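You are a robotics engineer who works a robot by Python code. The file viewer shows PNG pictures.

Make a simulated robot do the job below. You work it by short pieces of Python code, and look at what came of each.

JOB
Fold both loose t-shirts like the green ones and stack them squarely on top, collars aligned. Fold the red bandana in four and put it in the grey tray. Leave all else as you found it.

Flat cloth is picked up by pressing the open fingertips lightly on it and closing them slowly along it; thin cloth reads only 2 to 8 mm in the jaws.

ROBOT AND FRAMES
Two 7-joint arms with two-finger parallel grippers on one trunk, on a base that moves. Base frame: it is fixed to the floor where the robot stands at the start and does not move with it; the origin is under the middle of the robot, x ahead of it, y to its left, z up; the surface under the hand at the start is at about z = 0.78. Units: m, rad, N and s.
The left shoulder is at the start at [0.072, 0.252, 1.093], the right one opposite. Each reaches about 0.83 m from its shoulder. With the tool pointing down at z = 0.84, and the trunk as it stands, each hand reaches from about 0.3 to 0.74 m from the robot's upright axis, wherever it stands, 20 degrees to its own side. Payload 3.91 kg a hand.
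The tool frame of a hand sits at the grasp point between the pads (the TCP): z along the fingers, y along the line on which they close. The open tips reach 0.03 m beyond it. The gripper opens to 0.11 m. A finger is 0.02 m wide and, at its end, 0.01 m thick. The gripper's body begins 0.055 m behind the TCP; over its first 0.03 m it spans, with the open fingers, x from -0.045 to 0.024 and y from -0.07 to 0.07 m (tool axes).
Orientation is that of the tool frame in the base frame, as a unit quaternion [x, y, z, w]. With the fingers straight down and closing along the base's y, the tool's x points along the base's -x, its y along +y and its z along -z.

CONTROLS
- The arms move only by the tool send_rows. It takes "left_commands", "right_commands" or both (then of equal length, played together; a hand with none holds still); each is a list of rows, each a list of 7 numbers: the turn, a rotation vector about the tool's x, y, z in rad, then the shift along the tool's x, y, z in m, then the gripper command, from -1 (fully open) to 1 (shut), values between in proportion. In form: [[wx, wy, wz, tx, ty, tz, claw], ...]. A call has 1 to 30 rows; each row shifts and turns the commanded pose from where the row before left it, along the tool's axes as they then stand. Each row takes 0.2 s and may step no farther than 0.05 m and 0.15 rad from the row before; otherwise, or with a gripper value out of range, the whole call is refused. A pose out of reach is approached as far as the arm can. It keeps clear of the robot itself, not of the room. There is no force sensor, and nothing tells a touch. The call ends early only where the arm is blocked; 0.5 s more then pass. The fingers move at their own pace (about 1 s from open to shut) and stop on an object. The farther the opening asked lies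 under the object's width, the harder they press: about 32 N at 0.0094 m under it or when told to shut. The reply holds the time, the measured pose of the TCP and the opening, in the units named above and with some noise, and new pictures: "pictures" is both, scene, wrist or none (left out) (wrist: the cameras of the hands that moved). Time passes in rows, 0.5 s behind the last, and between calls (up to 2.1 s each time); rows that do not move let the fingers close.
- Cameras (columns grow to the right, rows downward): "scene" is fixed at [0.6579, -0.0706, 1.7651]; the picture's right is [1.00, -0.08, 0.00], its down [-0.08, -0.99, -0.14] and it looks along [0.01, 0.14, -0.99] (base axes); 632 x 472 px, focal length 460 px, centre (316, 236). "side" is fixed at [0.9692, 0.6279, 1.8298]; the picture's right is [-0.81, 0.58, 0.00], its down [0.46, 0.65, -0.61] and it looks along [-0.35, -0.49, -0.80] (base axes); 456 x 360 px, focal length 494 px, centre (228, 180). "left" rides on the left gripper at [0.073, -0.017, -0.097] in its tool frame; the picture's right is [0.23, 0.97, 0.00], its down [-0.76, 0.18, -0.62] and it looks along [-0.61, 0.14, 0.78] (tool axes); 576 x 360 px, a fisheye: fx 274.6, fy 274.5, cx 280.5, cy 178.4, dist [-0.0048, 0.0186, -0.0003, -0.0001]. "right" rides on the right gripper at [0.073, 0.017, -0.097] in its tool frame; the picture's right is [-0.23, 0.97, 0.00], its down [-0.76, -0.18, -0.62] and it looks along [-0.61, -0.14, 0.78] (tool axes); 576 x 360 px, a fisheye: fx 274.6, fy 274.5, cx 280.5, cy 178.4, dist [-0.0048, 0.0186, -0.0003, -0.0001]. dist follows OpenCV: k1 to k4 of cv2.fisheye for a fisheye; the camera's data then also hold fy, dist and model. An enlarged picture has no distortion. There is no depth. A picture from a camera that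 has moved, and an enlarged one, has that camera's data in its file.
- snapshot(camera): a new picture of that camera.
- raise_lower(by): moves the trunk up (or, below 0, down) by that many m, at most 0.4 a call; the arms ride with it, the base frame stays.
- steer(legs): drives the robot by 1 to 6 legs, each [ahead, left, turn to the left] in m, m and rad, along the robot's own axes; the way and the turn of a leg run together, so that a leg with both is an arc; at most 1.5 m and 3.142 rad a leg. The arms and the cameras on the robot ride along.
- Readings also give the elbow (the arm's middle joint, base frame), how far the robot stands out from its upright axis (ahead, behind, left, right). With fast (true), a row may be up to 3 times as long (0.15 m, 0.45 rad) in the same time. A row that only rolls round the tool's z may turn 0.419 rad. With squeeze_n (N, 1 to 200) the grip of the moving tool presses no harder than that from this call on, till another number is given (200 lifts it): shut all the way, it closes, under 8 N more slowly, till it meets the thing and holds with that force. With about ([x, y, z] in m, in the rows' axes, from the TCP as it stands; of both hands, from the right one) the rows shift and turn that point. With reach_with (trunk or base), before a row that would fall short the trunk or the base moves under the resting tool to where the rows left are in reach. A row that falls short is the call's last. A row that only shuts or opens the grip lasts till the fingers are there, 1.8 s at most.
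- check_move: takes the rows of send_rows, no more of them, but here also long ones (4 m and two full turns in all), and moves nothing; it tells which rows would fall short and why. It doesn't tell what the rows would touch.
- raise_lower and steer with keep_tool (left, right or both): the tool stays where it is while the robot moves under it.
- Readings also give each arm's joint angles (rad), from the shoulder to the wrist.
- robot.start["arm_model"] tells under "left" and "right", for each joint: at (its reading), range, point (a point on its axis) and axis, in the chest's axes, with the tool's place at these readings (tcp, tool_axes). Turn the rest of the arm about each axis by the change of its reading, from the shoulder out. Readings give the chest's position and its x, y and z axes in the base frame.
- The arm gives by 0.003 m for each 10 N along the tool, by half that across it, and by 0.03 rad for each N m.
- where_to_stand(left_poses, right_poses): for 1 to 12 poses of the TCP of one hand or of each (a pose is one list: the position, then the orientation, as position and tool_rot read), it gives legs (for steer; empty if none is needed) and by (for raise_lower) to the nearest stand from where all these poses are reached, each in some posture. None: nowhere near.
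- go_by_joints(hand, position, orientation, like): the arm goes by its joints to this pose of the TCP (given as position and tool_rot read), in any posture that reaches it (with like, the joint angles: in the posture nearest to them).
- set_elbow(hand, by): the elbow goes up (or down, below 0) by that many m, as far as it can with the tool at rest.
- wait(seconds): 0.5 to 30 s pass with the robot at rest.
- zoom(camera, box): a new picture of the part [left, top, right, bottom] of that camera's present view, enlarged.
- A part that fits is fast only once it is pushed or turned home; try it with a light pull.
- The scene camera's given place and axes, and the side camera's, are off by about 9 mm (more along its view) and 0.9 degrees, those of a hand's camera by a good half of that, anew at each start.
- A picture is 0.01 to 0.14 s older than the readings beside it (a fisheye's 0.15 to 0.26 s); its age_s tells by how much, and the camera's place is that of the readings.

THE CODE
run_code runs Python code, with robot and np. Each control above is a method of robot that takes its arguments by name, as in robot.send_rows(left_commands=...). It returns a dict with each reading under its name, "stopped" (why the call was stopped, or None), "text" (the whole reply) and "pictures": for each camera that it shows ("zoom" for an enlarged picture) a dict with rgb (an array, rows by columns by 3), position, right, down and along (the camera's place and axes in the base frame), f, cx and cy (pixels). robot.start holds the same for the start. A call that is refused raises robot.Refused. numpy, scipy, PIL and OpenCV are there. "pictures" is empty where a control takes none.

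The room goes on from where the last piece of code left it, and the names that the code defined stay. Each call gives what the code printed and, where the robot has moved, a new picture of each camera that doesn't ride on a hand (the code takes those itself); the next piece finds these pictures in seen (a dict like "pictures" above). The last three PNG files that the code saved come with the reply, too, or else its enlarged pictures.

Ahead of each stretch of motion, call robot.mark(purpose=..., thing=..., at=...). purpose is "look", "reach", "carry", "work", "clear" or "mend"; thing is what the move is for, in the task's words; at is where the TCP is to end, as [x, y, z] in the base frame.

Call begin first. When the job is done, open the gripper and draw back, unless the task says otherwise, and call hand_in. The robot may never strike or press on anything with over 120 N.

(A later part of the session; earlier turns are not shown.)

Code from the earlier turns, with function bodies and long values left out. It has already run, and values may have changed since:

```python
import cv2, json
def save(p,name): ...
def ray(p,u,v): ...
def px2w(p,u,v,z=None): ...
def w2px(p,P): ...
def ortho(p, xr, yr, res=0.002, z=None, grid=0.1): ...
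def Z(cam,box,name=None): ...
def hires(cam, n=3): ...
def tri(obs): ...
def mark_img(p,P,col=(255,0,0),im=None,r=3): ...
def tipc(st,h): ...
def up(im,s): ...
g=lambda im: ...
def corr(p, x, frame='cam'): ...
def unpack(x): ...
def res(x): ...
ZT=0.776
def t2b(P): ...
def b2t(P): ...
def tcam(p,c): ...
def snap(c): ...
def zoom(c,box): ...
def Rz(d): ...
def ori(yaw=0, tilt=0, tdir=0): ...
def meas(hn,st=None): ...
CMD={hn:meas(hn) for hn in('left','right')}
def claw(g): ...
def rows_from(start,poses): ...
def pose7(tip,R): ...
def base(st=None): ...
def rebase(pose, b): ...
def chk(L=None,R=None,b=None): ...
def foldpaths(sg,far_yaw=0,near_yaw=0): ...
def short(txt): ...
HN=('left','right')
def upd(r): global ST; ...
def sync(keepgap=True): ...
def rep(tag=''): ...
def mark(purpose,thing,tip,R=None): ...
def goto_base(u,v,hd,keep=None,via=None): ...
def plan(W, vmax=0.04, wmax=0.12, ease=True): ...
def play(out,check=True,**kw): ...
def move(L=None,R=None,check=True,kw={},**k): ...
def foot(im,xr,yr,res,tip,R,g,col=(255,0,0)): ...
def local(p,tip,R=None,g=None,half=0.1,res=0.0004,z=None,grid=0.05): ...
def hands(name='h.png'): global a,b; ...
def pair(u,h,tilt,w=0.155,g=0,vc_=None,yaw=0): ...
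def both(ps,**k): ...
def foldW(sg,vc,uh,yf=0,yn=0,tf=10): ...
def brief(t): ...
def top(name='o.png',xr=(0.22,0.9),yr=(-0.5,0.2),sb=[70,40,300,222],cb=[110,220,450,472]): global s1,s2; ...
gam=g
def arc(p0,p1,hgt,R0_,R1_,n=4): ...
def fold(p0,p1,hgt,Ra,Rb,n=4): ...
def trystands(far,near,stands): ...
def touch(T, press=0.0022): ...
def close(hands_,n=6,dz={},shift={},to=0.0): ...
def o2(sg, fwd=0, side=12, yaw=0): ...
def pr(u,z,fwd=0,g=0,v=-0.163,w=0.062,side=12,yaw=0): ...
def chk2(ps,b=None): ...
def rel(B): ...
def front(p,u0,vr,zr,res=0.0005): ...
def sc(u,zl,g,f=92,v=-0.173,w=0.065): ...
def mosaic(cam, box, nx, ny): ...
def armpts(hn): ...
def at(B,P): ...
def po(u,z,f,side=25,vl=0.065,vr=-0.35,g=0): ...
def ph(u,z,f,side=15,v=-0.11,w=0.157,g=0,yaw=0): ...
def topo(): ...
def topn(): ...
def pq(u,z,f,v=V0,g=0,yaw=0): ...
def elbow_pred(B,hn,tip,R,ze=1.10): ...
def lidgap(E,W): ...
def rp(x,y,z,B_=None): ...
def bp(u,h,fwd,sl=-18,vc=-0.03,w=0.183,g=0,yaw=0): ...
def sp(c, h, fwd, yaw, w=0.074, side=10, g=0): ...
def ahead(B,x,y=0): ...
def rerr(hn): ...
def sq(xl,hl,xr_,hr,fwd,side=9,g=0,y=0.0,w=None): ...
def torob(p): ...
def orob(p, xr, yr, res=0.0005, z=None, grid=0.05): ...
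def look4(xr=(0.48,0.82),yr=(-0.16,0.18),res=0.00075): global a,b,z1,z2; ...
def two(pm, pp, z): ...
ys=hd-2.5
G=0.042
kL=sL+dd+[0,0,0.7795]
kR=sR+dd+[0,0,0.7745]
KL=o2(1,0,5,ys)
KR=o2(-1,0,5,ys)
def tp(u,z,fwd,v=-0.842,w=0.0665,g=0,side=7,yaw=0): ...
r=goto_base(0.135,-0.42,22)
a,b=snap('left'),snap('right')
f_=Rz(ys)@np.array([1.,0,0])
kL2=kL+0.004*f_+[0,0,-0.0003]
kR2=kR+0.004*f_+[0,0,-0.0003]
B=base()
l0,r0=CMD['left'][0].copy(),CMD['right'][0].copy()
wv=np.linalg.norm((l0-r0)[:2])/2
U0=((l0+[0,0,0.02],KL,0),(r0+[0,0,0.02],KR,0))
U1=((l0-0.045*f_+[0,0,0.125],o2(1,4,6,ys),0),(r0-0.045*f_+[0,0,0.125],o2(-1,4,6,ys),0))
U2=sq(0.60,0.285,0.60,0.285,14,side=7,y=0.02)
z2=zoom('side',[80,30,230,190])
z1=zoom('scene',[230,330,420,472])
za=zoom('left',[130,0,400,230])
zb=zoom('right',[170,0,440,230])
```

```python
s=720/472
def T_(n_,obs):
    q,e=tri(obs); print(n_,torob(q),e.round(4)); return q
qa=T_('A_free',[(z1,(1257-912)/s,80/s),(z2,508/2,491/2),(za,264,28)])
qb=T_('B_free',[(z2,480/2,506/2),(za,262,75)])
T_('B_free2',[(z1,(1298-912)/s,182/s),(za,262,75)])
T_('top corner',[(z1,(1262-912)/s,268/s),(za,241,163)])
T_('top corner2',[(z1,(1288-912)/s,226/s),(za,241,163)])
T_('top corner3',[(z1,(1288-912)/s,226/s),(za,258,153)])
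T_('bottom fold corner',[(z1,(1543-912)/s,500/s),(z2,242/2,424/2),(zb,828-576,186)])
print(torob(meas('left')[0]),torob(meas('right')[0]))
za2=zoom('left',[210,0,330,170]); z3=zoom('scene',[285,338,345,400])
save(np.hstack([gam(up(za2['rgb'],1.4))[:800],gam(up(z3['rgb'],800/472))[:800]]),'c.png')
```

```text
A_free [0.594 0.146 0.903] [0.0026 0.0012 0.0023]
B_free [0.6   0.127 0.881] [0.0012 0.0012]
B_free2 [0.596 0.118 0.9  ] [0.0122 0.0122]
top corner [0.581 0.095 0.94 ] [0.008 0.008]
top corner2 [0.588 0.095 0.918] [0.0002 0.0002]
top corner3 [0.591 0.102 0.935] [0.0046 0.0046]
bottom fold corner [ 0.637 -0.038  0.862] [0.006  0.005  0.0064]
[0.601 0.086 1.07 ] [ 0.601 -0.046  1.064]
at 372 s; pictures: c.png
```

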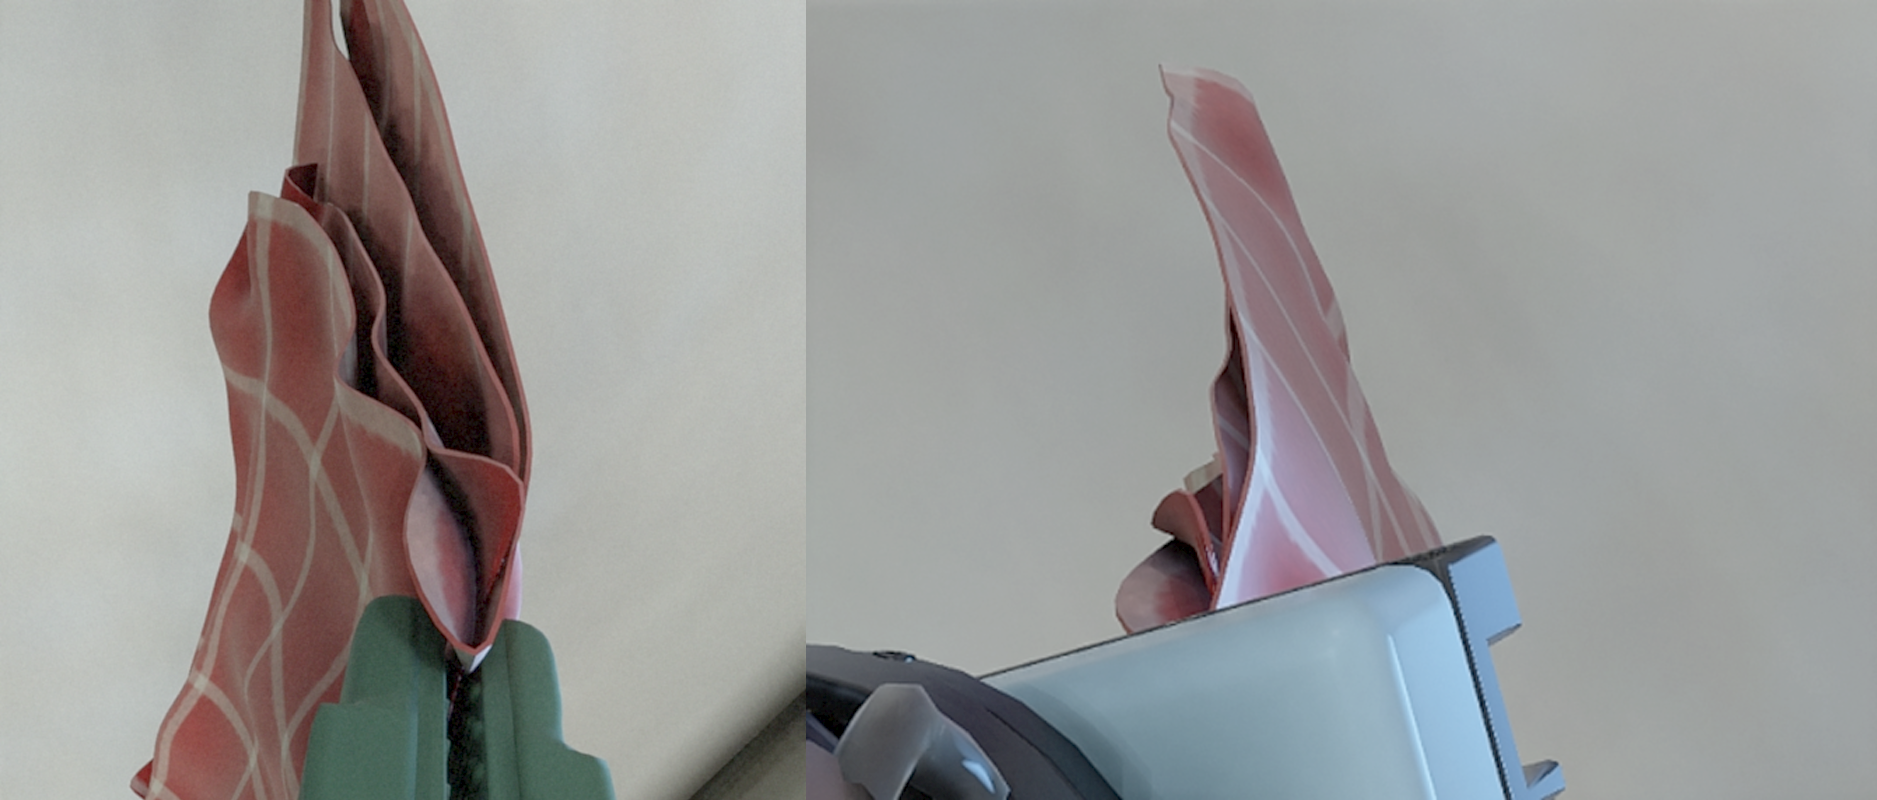

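```python
a,b=snap('left'),snap('right')
save(np.hstack([gam(up(a['rgb'],1.6)),gam(up(b['rgb'],1.6))]),'h.png')
save(np.hstack([gam(ortho(a,(-0.4,0.8),(-1.7,-0.3),0.002,z=0.0,grid=0.2)),gam(ortho(a,(0.0,1.2),(-1.7,-0.3),0.002,z=ZT,grid=0.2))]),'a.png')
```

```text
Traceback (most recent call last):
  File "code154", line 3, in <module>
    save(np.hstack([gam(ortho(a,(-0.4,0.8),(-1.7,-0.3),0.002,z=0.0,grid=0.2)),gam(ortho(a,(0.0,1.2),(-1.7,-0.3),0.002,z=ZT,grid=0.2))]),'a.png')
         ~~~~~~~~~^^^^^^^^^^^^^^^^^^^^^^^^^^^^^^^^^^^^^^^^^^^^^^^^^^^^^^^^^^^^^^^^^^^^^^^^^^^^^^^^^^^^^^^^^^^^^^^^^^^^^^^^^^^^^^^^^^^^^
ValueError: all the input array dimensions except for the concatenation axis must match exactly, but along dimension 0, the array at index 0 has size 601 and the array at index 1 has size 600
at 372 s; pictures: h.png
```

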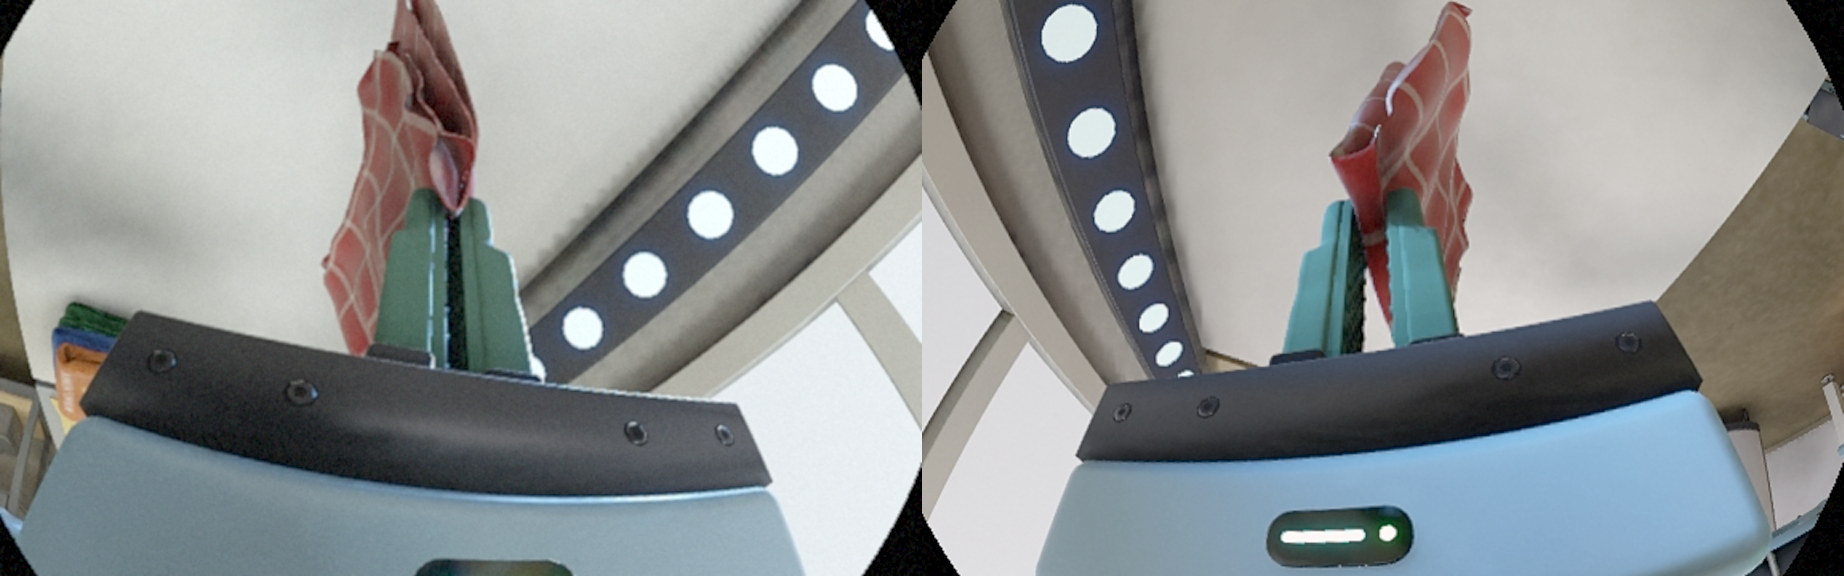

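```python
r=goto_base(0.14,-0.86,0); print(r['stopped']); rep()
B=base(); hd=B[2]
a,b=snap('left'),snap('right')
save(np.hstack([gam(up(a['rgb'],1.6)),gam(up(b['rgb'],1.6))]),'h.png')
z2=zoom('side',[0,0,130,100])
save(np.hstack([gam(ortho(p,(0.62,1.08),(-1.05,-0.62),0.00075,z=0.807,grid=0.05))[:610,:570] for p in (a,b,z2)]),'a.png')
```

```text
STOPPED: stopped in leg 1: the robot was blocked (the scanner: something stands in the base's way); the commanded pose is now the measured one
stopped in leg 1: the robot was blocked (the scanner: something stands in the base's way); the commanded pose is now the measured one
 t=378.3 base=[ 0.159 -0.638 11.086]
  left tip [ 0.7293 -0.4359  1.0694] err(mm) [0. 0. 0.] rot 0.0 gap 0.0029
  right tip [ 0.7549 -0.565   1.0641] err(mm) [0. 0. 0.] rot 0.0 gap 0.0101
at 378 s; pictures: scene, side, h.png, a.png
```

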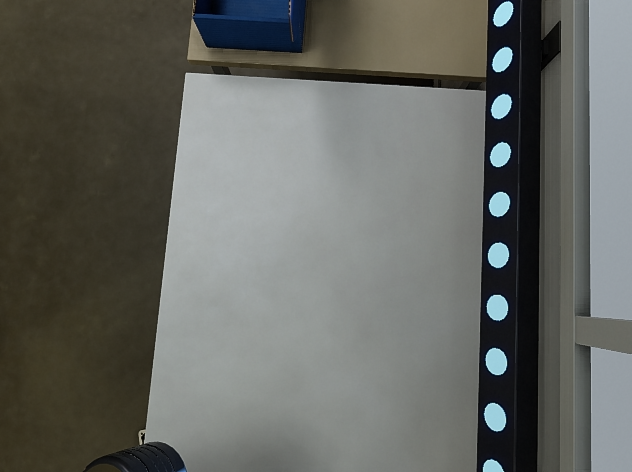

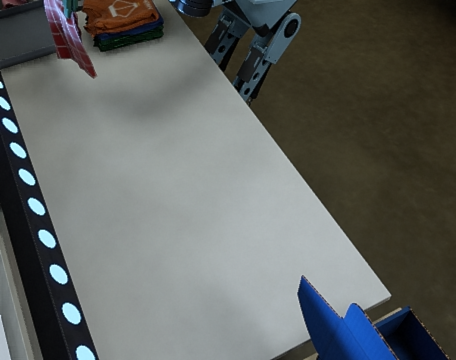

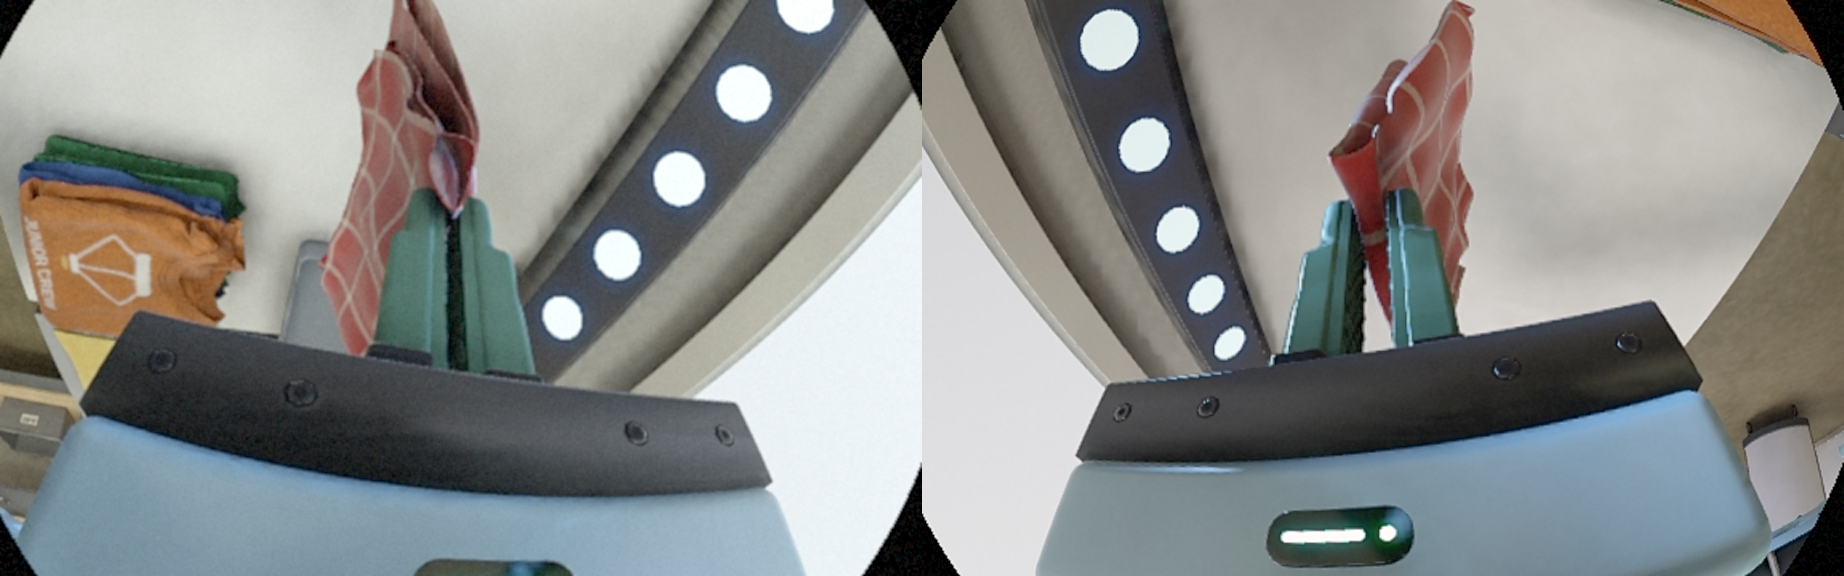

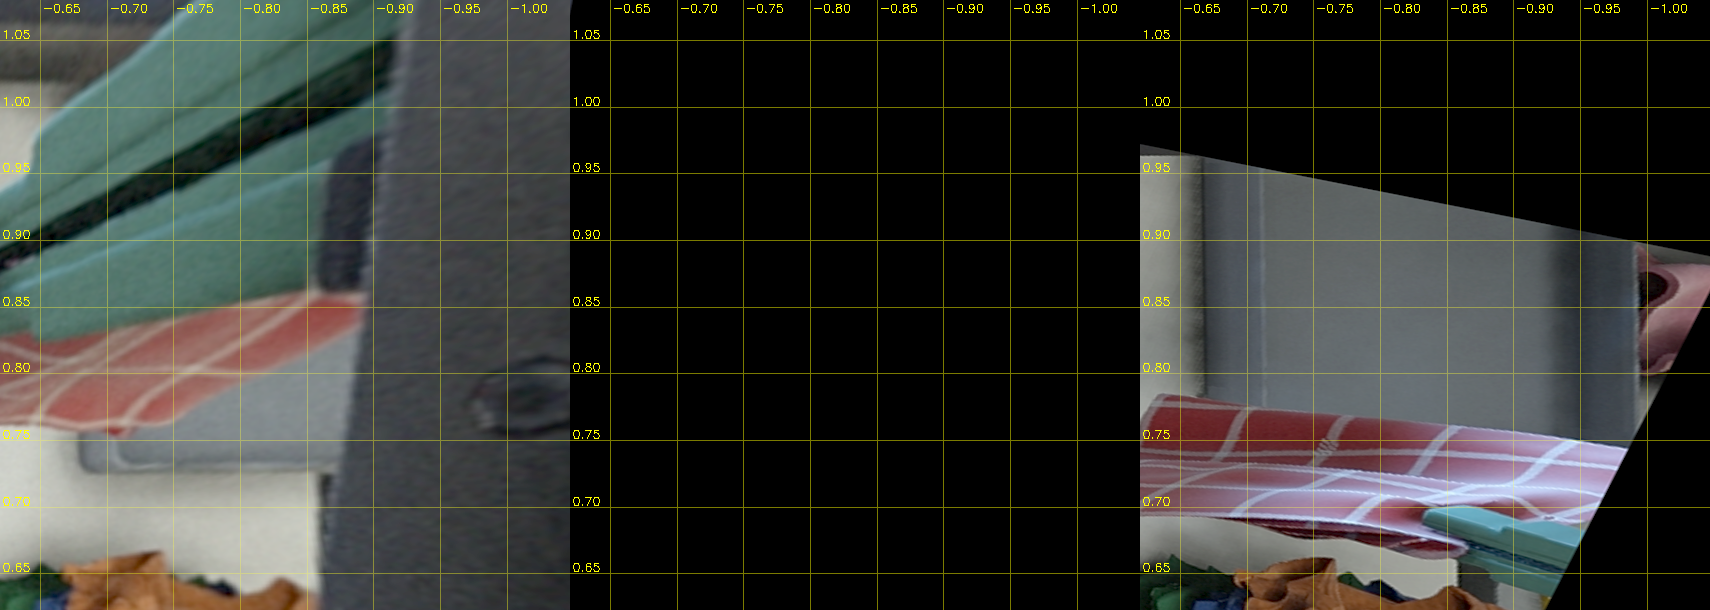

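```python
print(r['text'][:900])
za=zoom('left',[0,150,130,330]); z2=zoom('side',[130,0,330,158]); z1=zoom('scene',[60,380,200,472])
save(np.hstack([gam(up(za['rgb'],720/za['rgb'].shape[0])[:715]),gam(up(z2['rgb'],2)[:715])]),'b.png')
save(gam(up(z1['rgb'],1.3)),'c.png')
```

```text
time_s: 378.3
left_position: [0.6499, -0.535, 1.0983]
left_tool_rot: [0.687, 0.714, 0.047, 0.129]
left_finger_gap: 0.0029
left_joint angles: [2.382, 0.398, -1.431, 1.408, 1.648, -1.627, -0.543]
left_elbow: [0.4239, -0.2798, 1.1892]
right_position: [0.6567, -0.6737, 1.093]
right_tool_rot: [0.723, -0.678, 0.041, -0.129]
right_finger_gap: 0.0101
right_joint angles: [2.36, 0.298, -1.408, 1.349, 1.613, -1.632, -0.517]
right_elbow: [0.465, -0.954, 1.1841]
trunk travel left (down, up): [-0.359, 0.155]
robot x, y, heading: [0.0632, -0.654, 0.046]
stands out: [0.63, 0.3, 0.42, 0.39]
chest position: [0.1187, -0.6479, 1.1048]
chest axes: [[0.8639, 0.0389, -0.5021], [-0.0449, 0.999, 0.0], [0.5016, 0.0226, 0.8648]]
stopped in leg 1: the robot was blocked (the scanner: something stands in the base's way); the commanded pose is now the measured one
at 378 s; pictures: b.png, c.png
```

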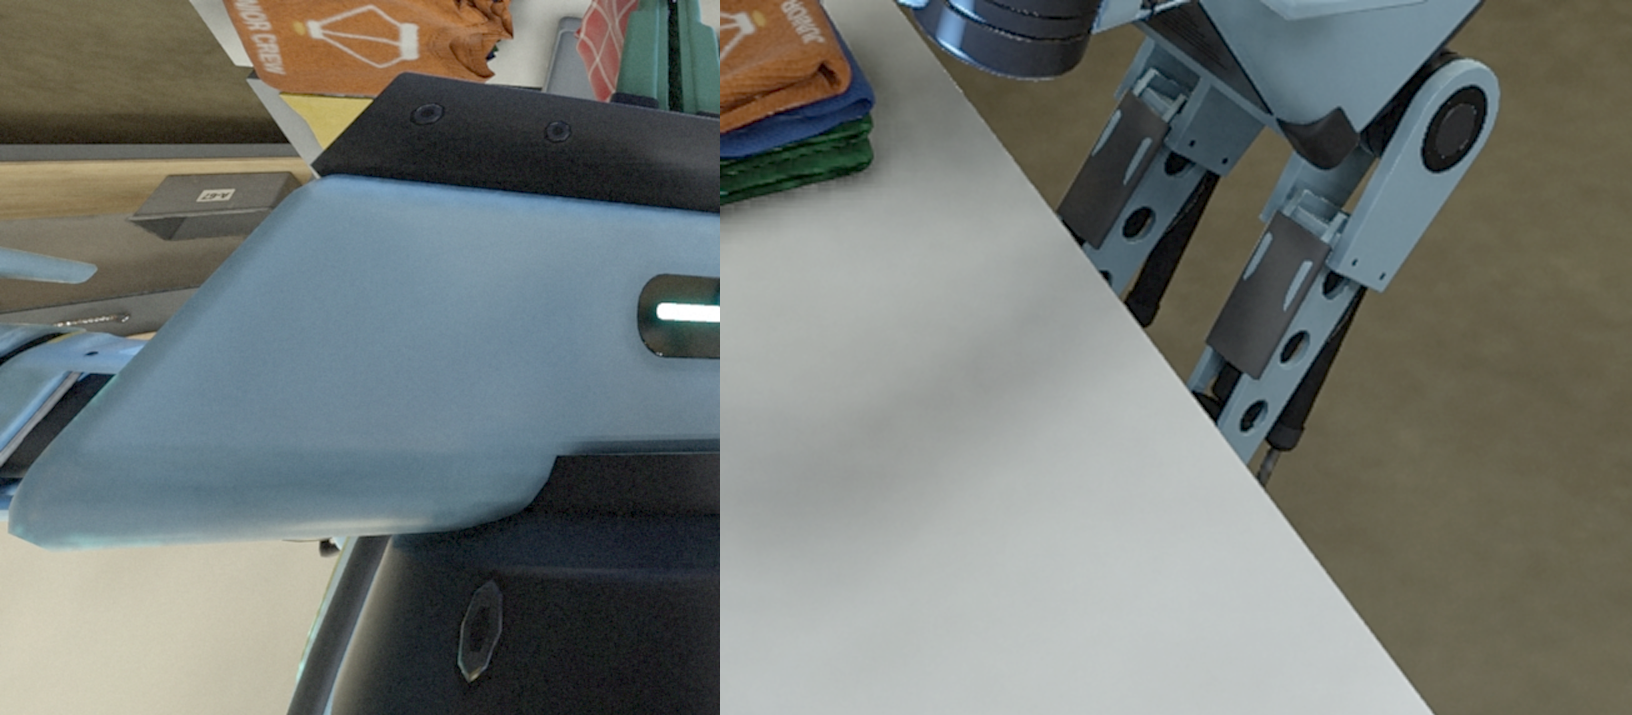

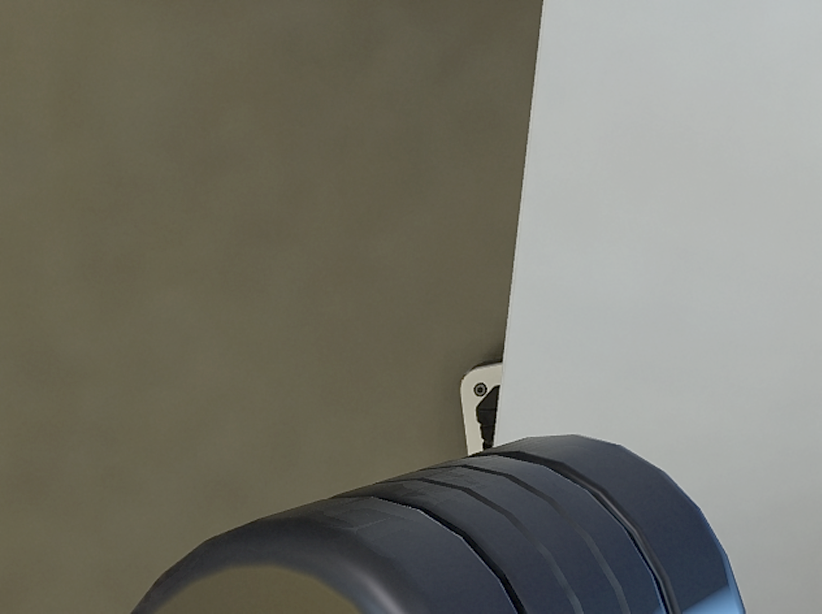

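```python
def tp(u,z,fwd,v=-0.86,w=0.0665,g=0,side=10,yaw=0):
    d=Rz(yaw)@np.array([0,w,0]); return ((np.array([u,v,z+0.005])+d,o2(1,fwd,side,yaw),g),(np.array([u,v,z])-d,o2(-1,fwd,side,yaw),g))
for Bt in [(0.095,-0.86,0),(0.12,-0.86,0),(0.14,-0.86,0),(0.165,-0.615,-10),(0.165,-0.615,-14)]:
  for fw in (45,55):
    path=[tp(0.76,1.0,18),tp(0.87,0.88,35),tp(0.948,0.803,fw,side=14,yaw=4)]
    print(Bt,fw,chk([p[0] for p in path],[p[1] for p in path],b=Bt)[:420])
```

```text
(0.095, -0.86, 0) 45 left hand would fall short: row 3 (row 3: the arm is stretched; short by 0.015 m and 0.017 rad; the last pose is in reach with the trunk moved by -0.05 m; with reach_with the robot looks for a place from which the rows are in reach)
right hand would fall short: row 3 (row 3: the arm is stretched; short by 0.03 m and 0.052 rad; the last pose is in reach with the trunk moved by -0.1 m; with reach_with the robot looks f
(0.095, -0.86, 0) 55 right hand would fall short: row 3 (row 3: the arm is stretched; short by 0.007 m and 0.017 rad; the last pose is in reach with the trunk moved by -0.05 m; with reach_with the robot looks for a place from which the rows are in reach)
(0.12, -0.86, 0) 45 every row is in reach
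(0.12, -0.86, 0) 55 every row is in reach
(0.14, -0.86, 0) 45 every row is in reach
(0.14, -0.86, 0) 55 every row is in reach
(0.165, -0.615, -10) 45 left hand would fall short: row 3 (row 3: the arm is stretched; short by 0.008 m and 0.017 rad; the last pose is in reach with the trunk moved by -0.05 m; with reach_with the robot looks for a place from which the rows are in reach)
(0.165, -0.615, -10) 55 every row is in reach
(0.165, -0.615, -14) 45 right hand would fall short: row 3 (row 3: the arm is stretched; short by 0.017 m and 0.035 rad; the last pose is in reach with the trunk moved by -0.05 m; with reach_with the robot looks for a place from which the rows are in reach)
(0.165, -0.615, -14) 55 every row is in reach
at 378 s; pictures: scene, side
```

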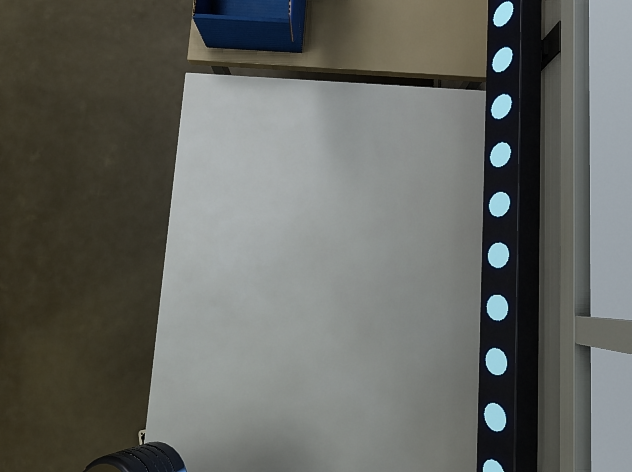

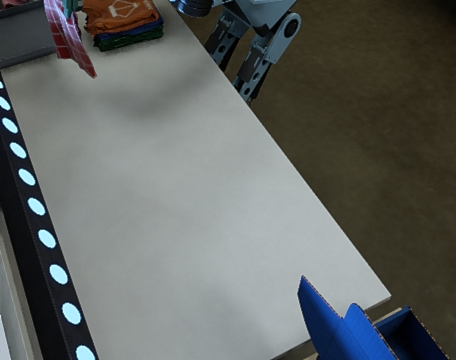

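```python
B=base(); hd=B[2]
mark('carry','red bandana',[0.945,-0.79,0.80],o2(1,45,10))
print(both([sq(0.655,0.28,0.655,0.283,22,side=8,y=0.0)],vmax=0.03))
r=goto_base(0.135,-0.862,0,via=[(0.098,-0.71,0),(0.098,-0.85,0)]); print(r['stopped']); rep()
B=base(); hd=B[2]
a,b=snap('left'),snap('right')
save(np.hstack([gam(up(a['rgb'],1.6)),gam(up(b['rgb'],1.6))]),'h.png')
z2=zoom('side',[0,0,130,100])
save(np.hstack([gam(ortho(p,(0.62,1.08),(-1.05,-0.62),0.00075,z=0.807,grid=0.05))[:610,:570] for p in (a,b,z2)]),'a.png')
```

```text
True
STOPPED: stopped in leg 2: the robot was blocked (the scanner: something stands in the base's way); the commanded pose is now the measured one
stopped in leg 2: the robot was blocked (the scanner: something stands in the base's way); the commanded pose is now the measured one
 t=383.0 base=[ 0.095 -0.722 -0.144]
  left tip [ 0.7527 -0.6633  1.0648] err(mm) [0. 0. 0.] rot 0.0 gap 0.0029
  right tip [ 0.7526 -0.7951  1.0618] err(mm) [0. 0. 0.] rot 0.0 gap 0.0101
at 384 s; pictures: scene, side, h.png, a.png
```

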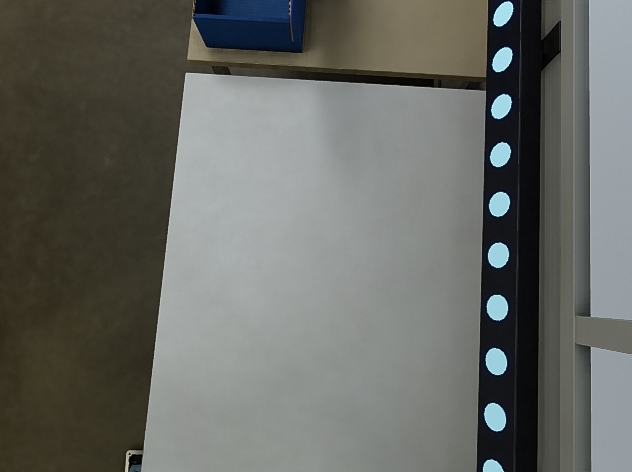

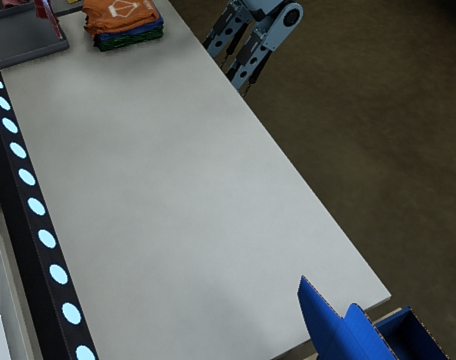

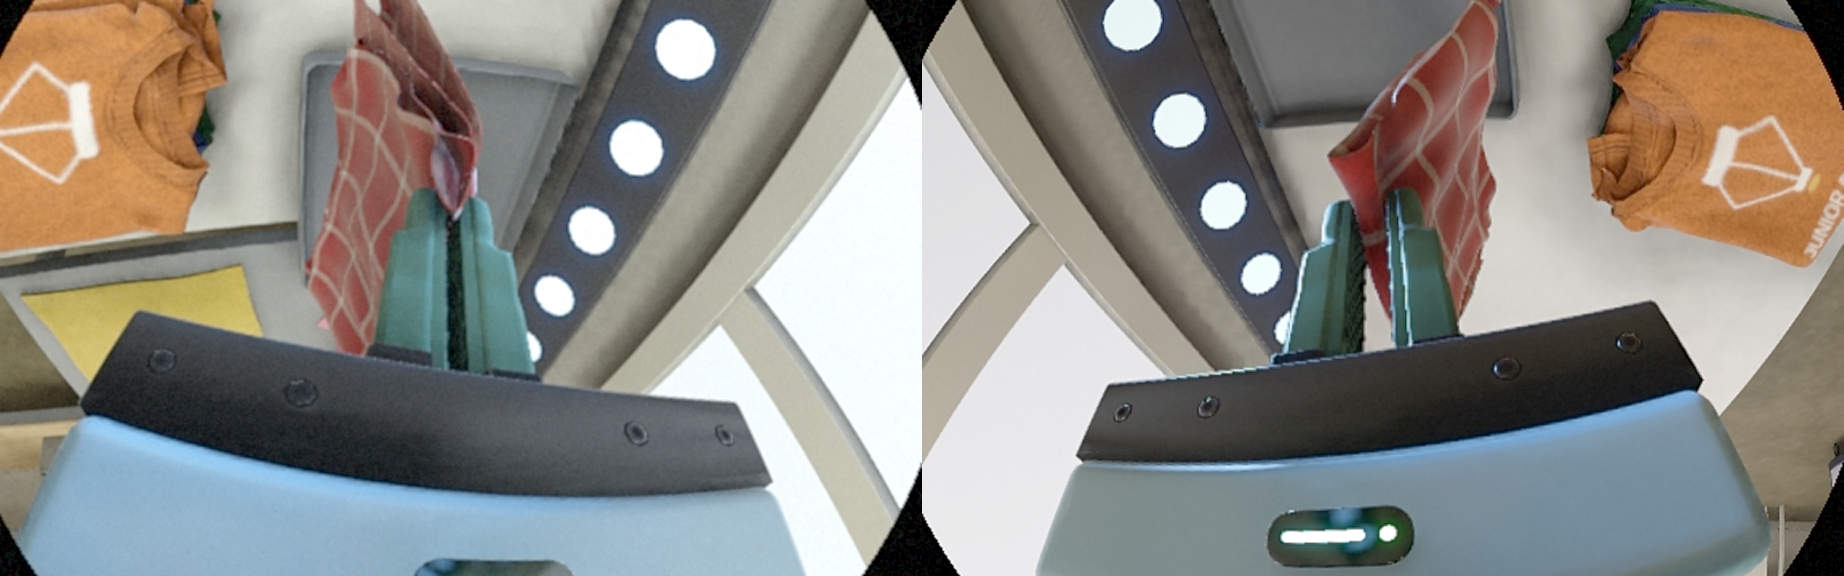

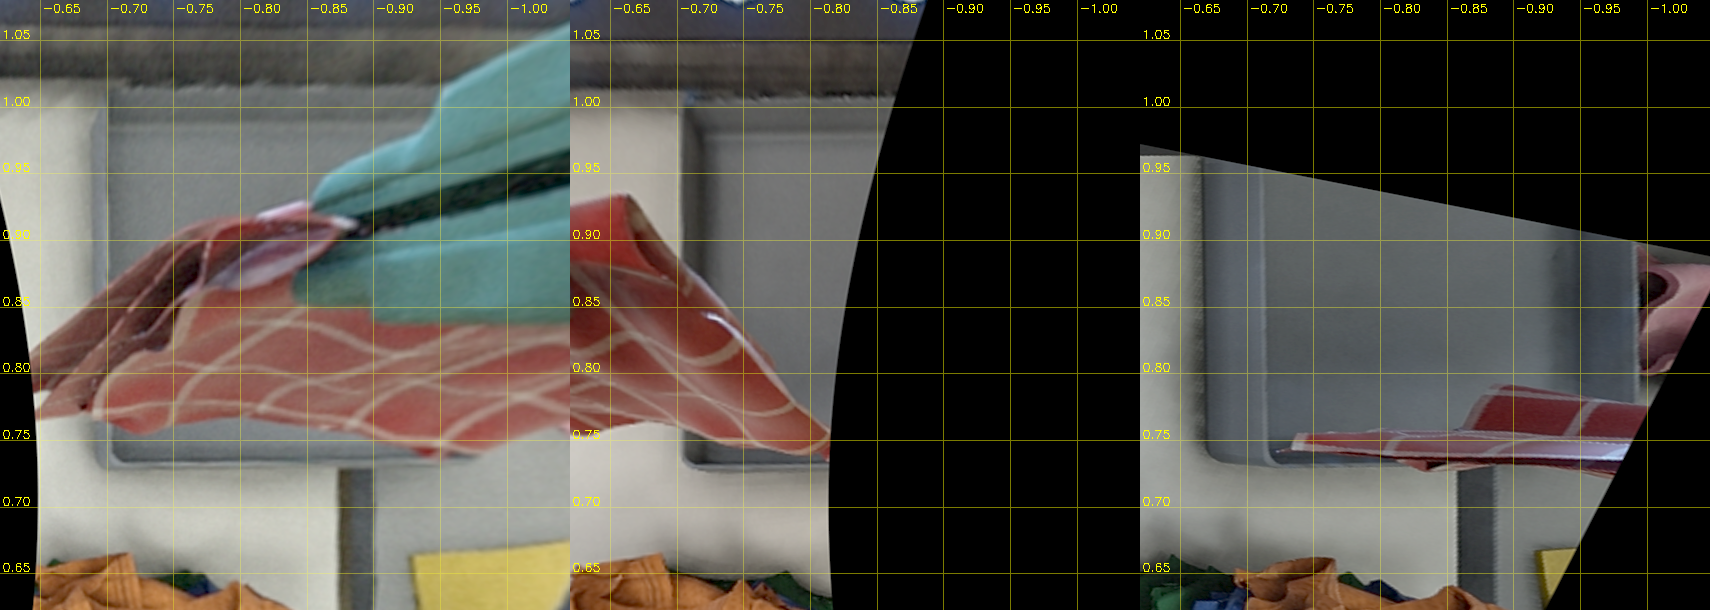

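```python
def overlay(p,lines,s=1.6):
    im=gam(up(p['rgb'],s)).copy()
    for P0,P1,c in lines:
        q=w2px(p,np.linspace(P0,P1,40))
        for x,y in q:
            if np.isfinite(x) and abs(x)<3000 and abs(y)<3000: cv2.circle(im,(int((x+0.5)*s),int((y+0.5)*s)),1,c,-1)
    return im
Y,Cy,Mg=(255,255,0),(0,255,255),(255,0,255)
rim=[((0.732,-0.70,0.807),(0.732,-0.99,0.807),Y),((1.012,-0.70,0.807),(1.012,-0.99,0.807),Y),((0.732,-0.70,0.807),(1.012,-0.70,0.807),Y),((0.732,-0.99,0.807),(1.012,-0.99,0.807),Y)]
lamp=[((0.945,-0.3,0.947),(0.945,-1.1,0.947),Cy),((0.945,-0.3,0.92),(0.945,-1.1,0.92),Mg)]
save(np.hstack([overlay(a,rim+lamp),overlay(b,rim+lamp)]),'h.png')
for Bt in [(0.195,-0.578,-15),(0.185,-0.59,-13),(0.20,-0.575,-12)]:
  for fw in (42,48):
    path=[tp(0.735,1.02,18,v=-0.865),tp(0.88,0.86,36,v=-0.865),tp(0.948,0.803,fw,side=10,yaw=4,v=-0.865)]
    print(Bt,fw,chk([p[0] for p in path],[p[1] for p in path],b=Bt)[:200])
  path=[tp(0.80,0.85,12,v=-0.85),tp(0.79,0.79,12,v=-0.85)]
  print('  ridge',chk([p[0] for p in path],[p[1] for p in path],b=Bt)[:200])
```

```text
(0.195, -0.578, -15) 42 every row is in reach
(0.195, -0.578, -15) 48 every row is in reach
  ridge every row is in reach
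(0.185, -0.59, -13) 42 left hand would fall short: row 3 (row 3: the arm would meet the robot's body; short by 0.004 m and 0.0 rad; the last pose is in reach with the trunk moved by -0.35 m; with reach_with the robot looks 
(0.185, -0.59, -13) 48 every row is in reach
  ridge every row is in reach
(0.2, -0.575, -12) 42 left hand would fall short: row 3 (row 3: the arm would meet the robot's body; short by 0.016 m and 0.017 rad; the last pose is in reach with the trunk moved by -0.35 m; with reach_with the robot look
(0.2, -0.575, -12) 48 left hand would fall short: row 3 (row 3: the arm would meet the robot's body; short by 0.007 m and 0.017 rad; the last pose is in reach with the trunk moved by -0.05 m; with reach_with the robot look
  ridge every row is in reach
at 384 s; pictures: scene, side, h.png
```

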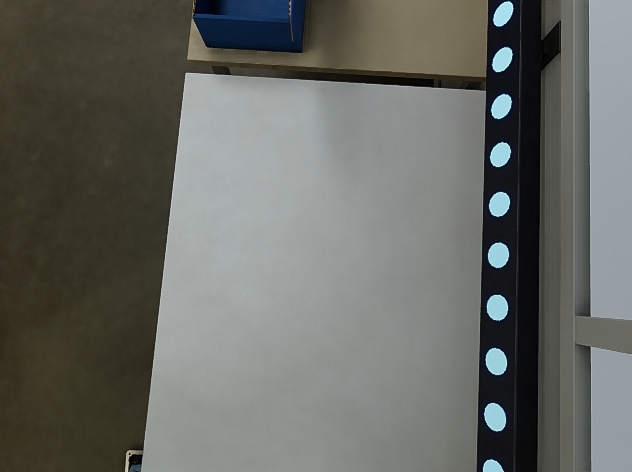

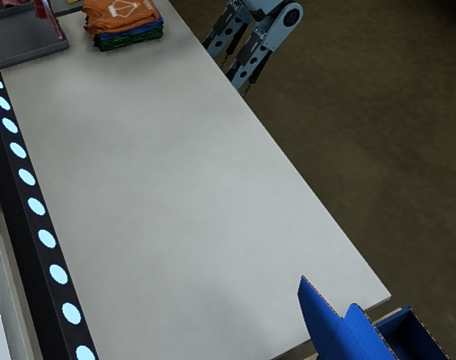

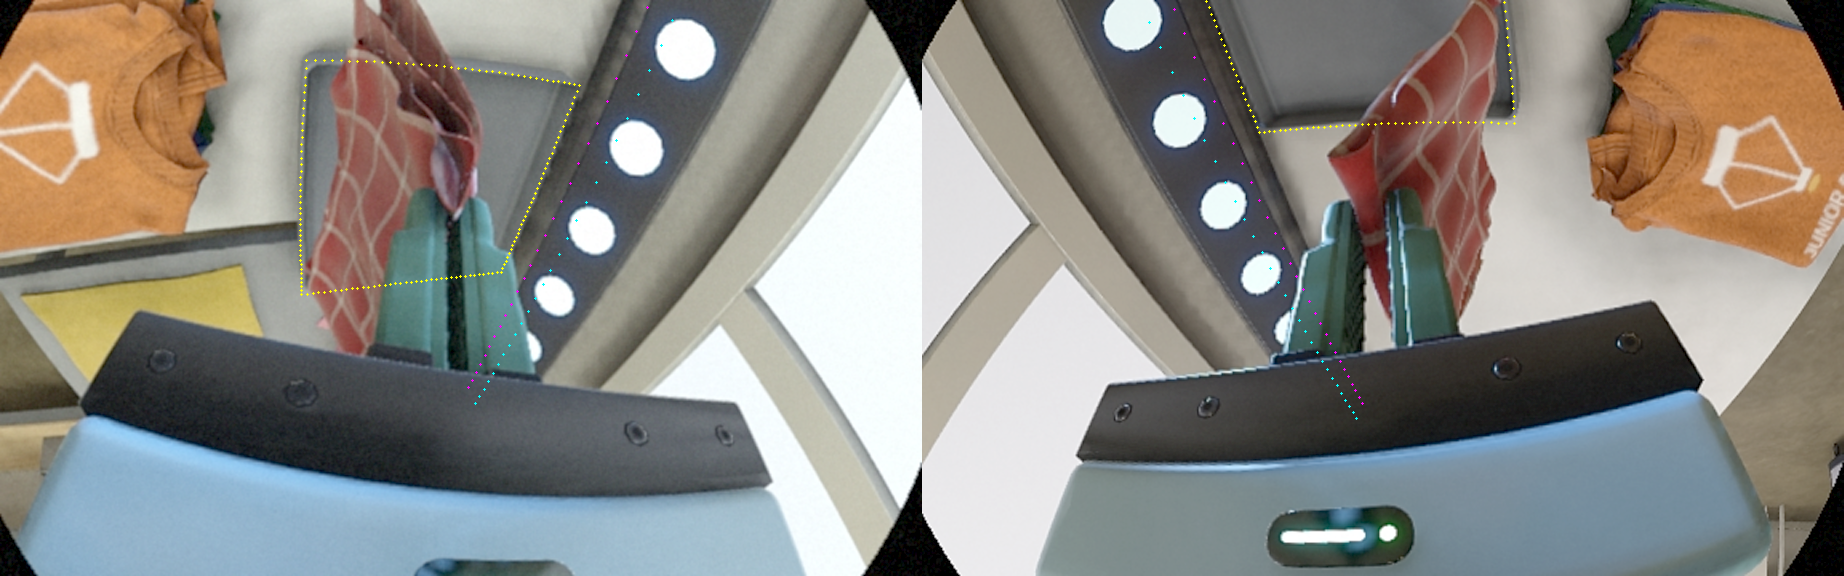

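```python
r=goto_base(0.192,-0.58,-15,keep='both',via=[(0.115,-0.645,-7)]); print(r['stopped']); rep()
B=base(); hd=B[2]; vp=-0.853
path=[tp(0.735,1.02,18,v=vp,side=8),tp(0.80,0.945,26,v=vp,side=8,yaw=2),tp(0.88,0.862,37,v=vp,side=9,yaw=4),tp(0.925,0.818,43,v=vp,yaw=5),tp(0.945,0.802,46,v=vp,yaw=5)]
print(chk([p[0] for p in path],[p[1] for p in path])[:400])
print(armpts('left'),armpts('right'))
```

```text
None
 t=388.3 base=[  0.199  -0.586 -15.099]
  left tip [ 0.7518 -0.6647  1.0653] err(mm) [0. 0. 0.] rot 0.0 gap 0.0029
  right tip [ 0.7515 -0.7956  1.0619] err(mm) [0. 0. 0.] rot 0.0 gap 0.0101
every row is in reach
(array([ 0.6479, -0.3334,  1.195 ]), array([ 0.6701, -0.6334,  1.2671])) (array([ 0.4652, -1.0349,  1.164 ]), array([ 0.6699, -0.8272,  1.2637]))
at 388 s; pictures: scene, side
```

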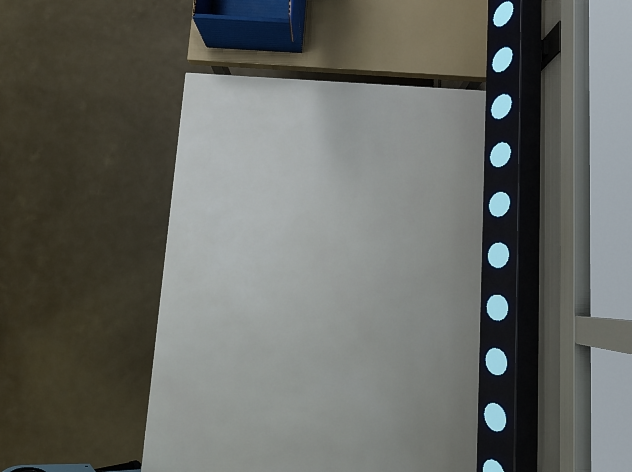

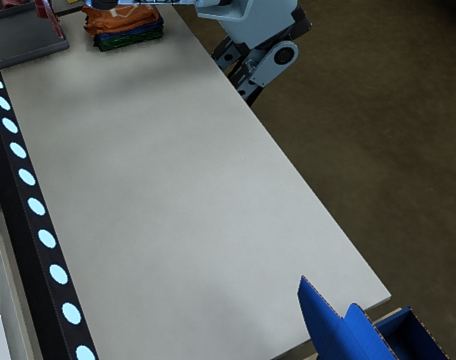

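```python
S0=tp(0.708,1.028,16,v=vp,side=8)
mark('carry','red bandana',[0.94,-0.787,0.807],o2(1,46,10))
print(both([S0],vmax=0.03)); rep()
a,b=snap('left'),snap('right')
save(np.hstack([overlay(a,rim),overlay(b,rim)]),'h.png')
z2=zoom('side',[0,0,130,100]); save(gam(up(z2['rgb'],2)),'b.png')
```

```text
True
 t=390.0 base=[  0.199  -0.585 -15.099]
  left tip [ 0.7082 -0.7871  1.0335] err(mm) [ 0.2 -0.6  0.5] rot 0.2 gap 0.0029
  right tip [ 0.7082 -0.9187  1.0274] err(mm) [ 0.2  0.8 -0.6] rot 0.3 gap 0.0101
at 391 s; pictures: scene, side, h.png, b.png
```

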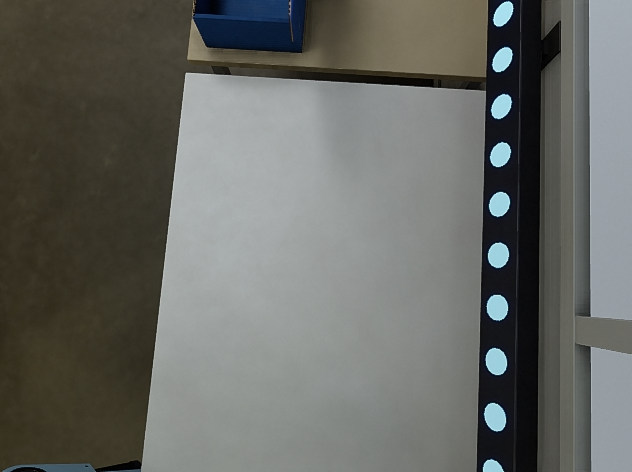

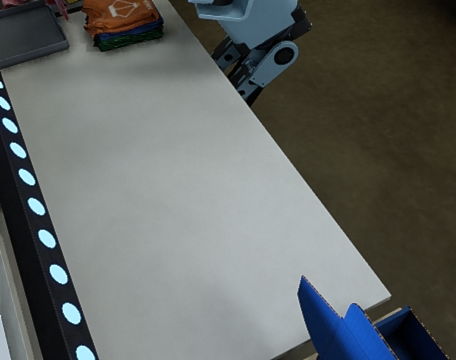

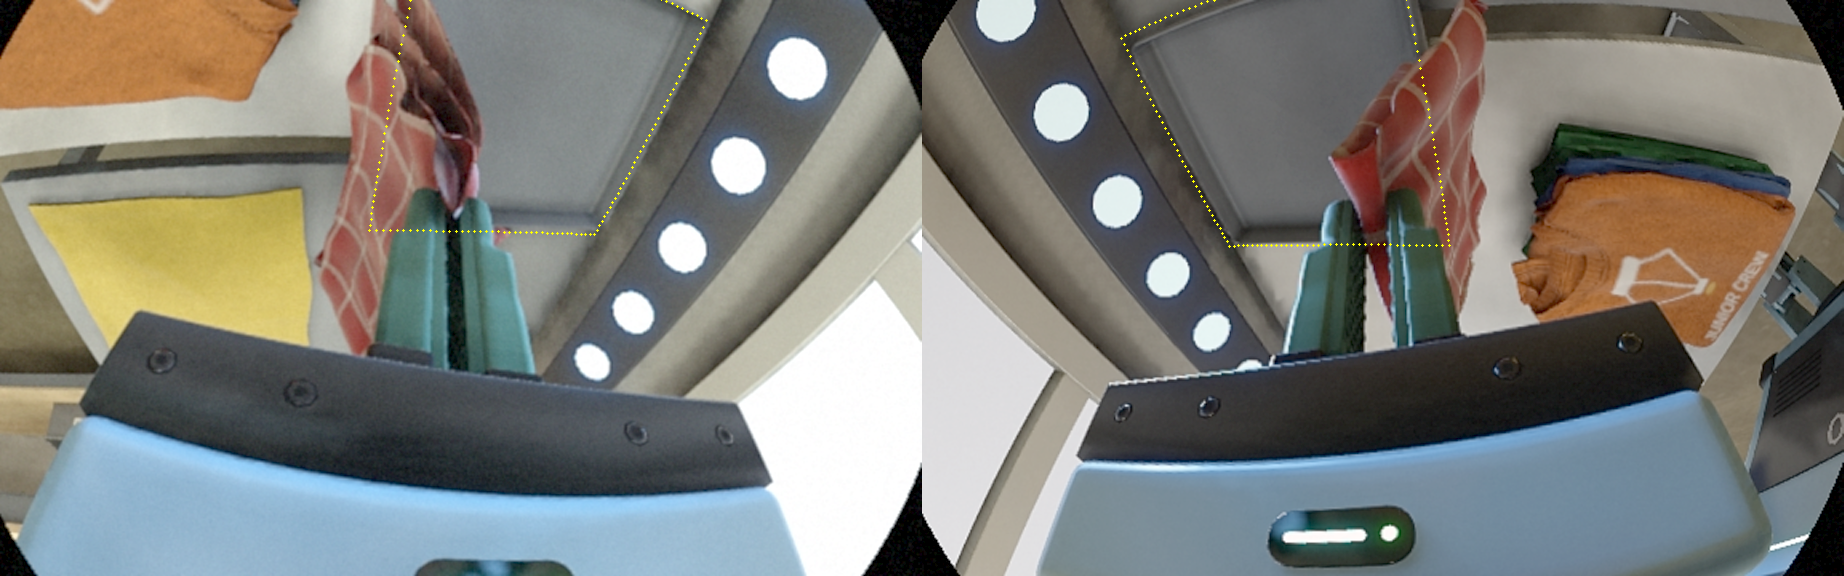

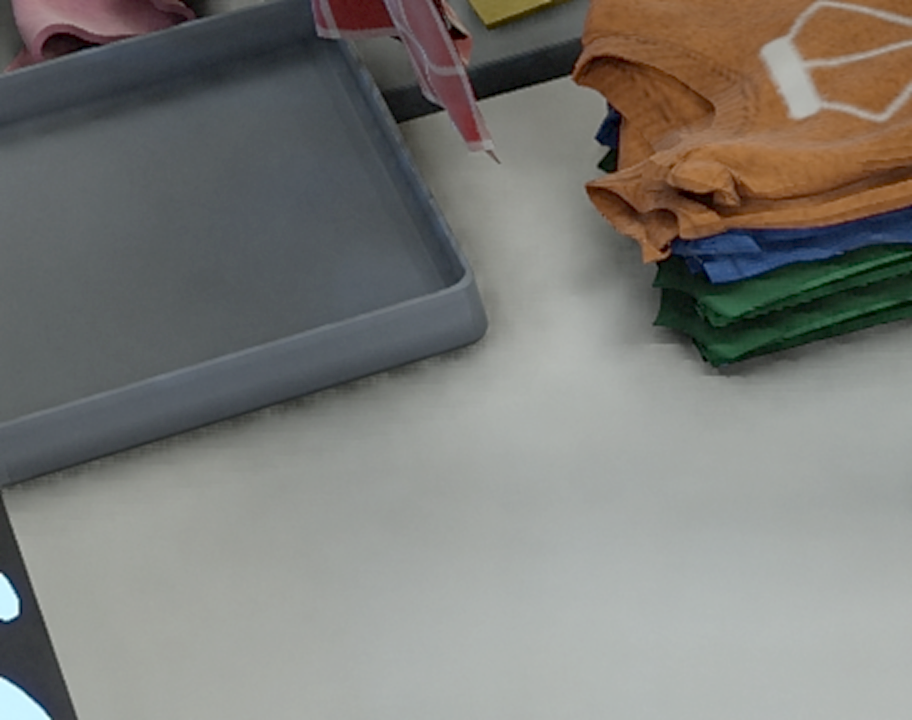

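```python
path=[tp(0.745,0.988,20,v=vp,side=8,yaw=1),tp(0.81,0.928,28,v=vp,side=8,yaw=2),tp(0.88,0.862,37,v=vp,side=9,yaw=4),tp(0.925,0.82,43,v=vp,yaw=5)]
print(both(path,vmax=0.028)); rep()
def lookt(z=0.786):
    global a,b,z2
    a,b=snap('left'),snap('right'); z2=zoom('side',[0,0,100,79])
    save(np.hstack([overlay(a,rim),overlay(b,rim)]),'h.png')
    save(np.hstack([gam(ortho(p,(0.69,1.04),(-1.02,-0.67),0.0006,z=z,grid=0.05))[:580,:580] for p in (a,b,z2)]),'a.png')
    save(gam(up(z2['rgb'],2)),'b.png')
lookt(); print(armpts('left'),armpts('right'))
```

```text
True
 t=394.4 base=[  0.199  -0.585 -15.099]
  left tip [ 0.9181 -0.7869  0.8243] err(mm) [-1.1 -0.1 -0.7] rot 0.3 gap 0.0029
  right tip [ 0.9312 -0.9184  0.819 ] err(mm) [ 0.4  0.8 -1. ] rot 0.2 gap 0.0099
(array([ 0.6325, -0.4944,  1.0591]), array([ 0.7682, -0.7614,  0.9833])) (array([ 0.4824, -1.001 ,  1.01  ]), array([ 0.7879, -0.9693,  0.978 ]))
at 394 s; pictures: scene, side, h.png, a.png, b.png
```

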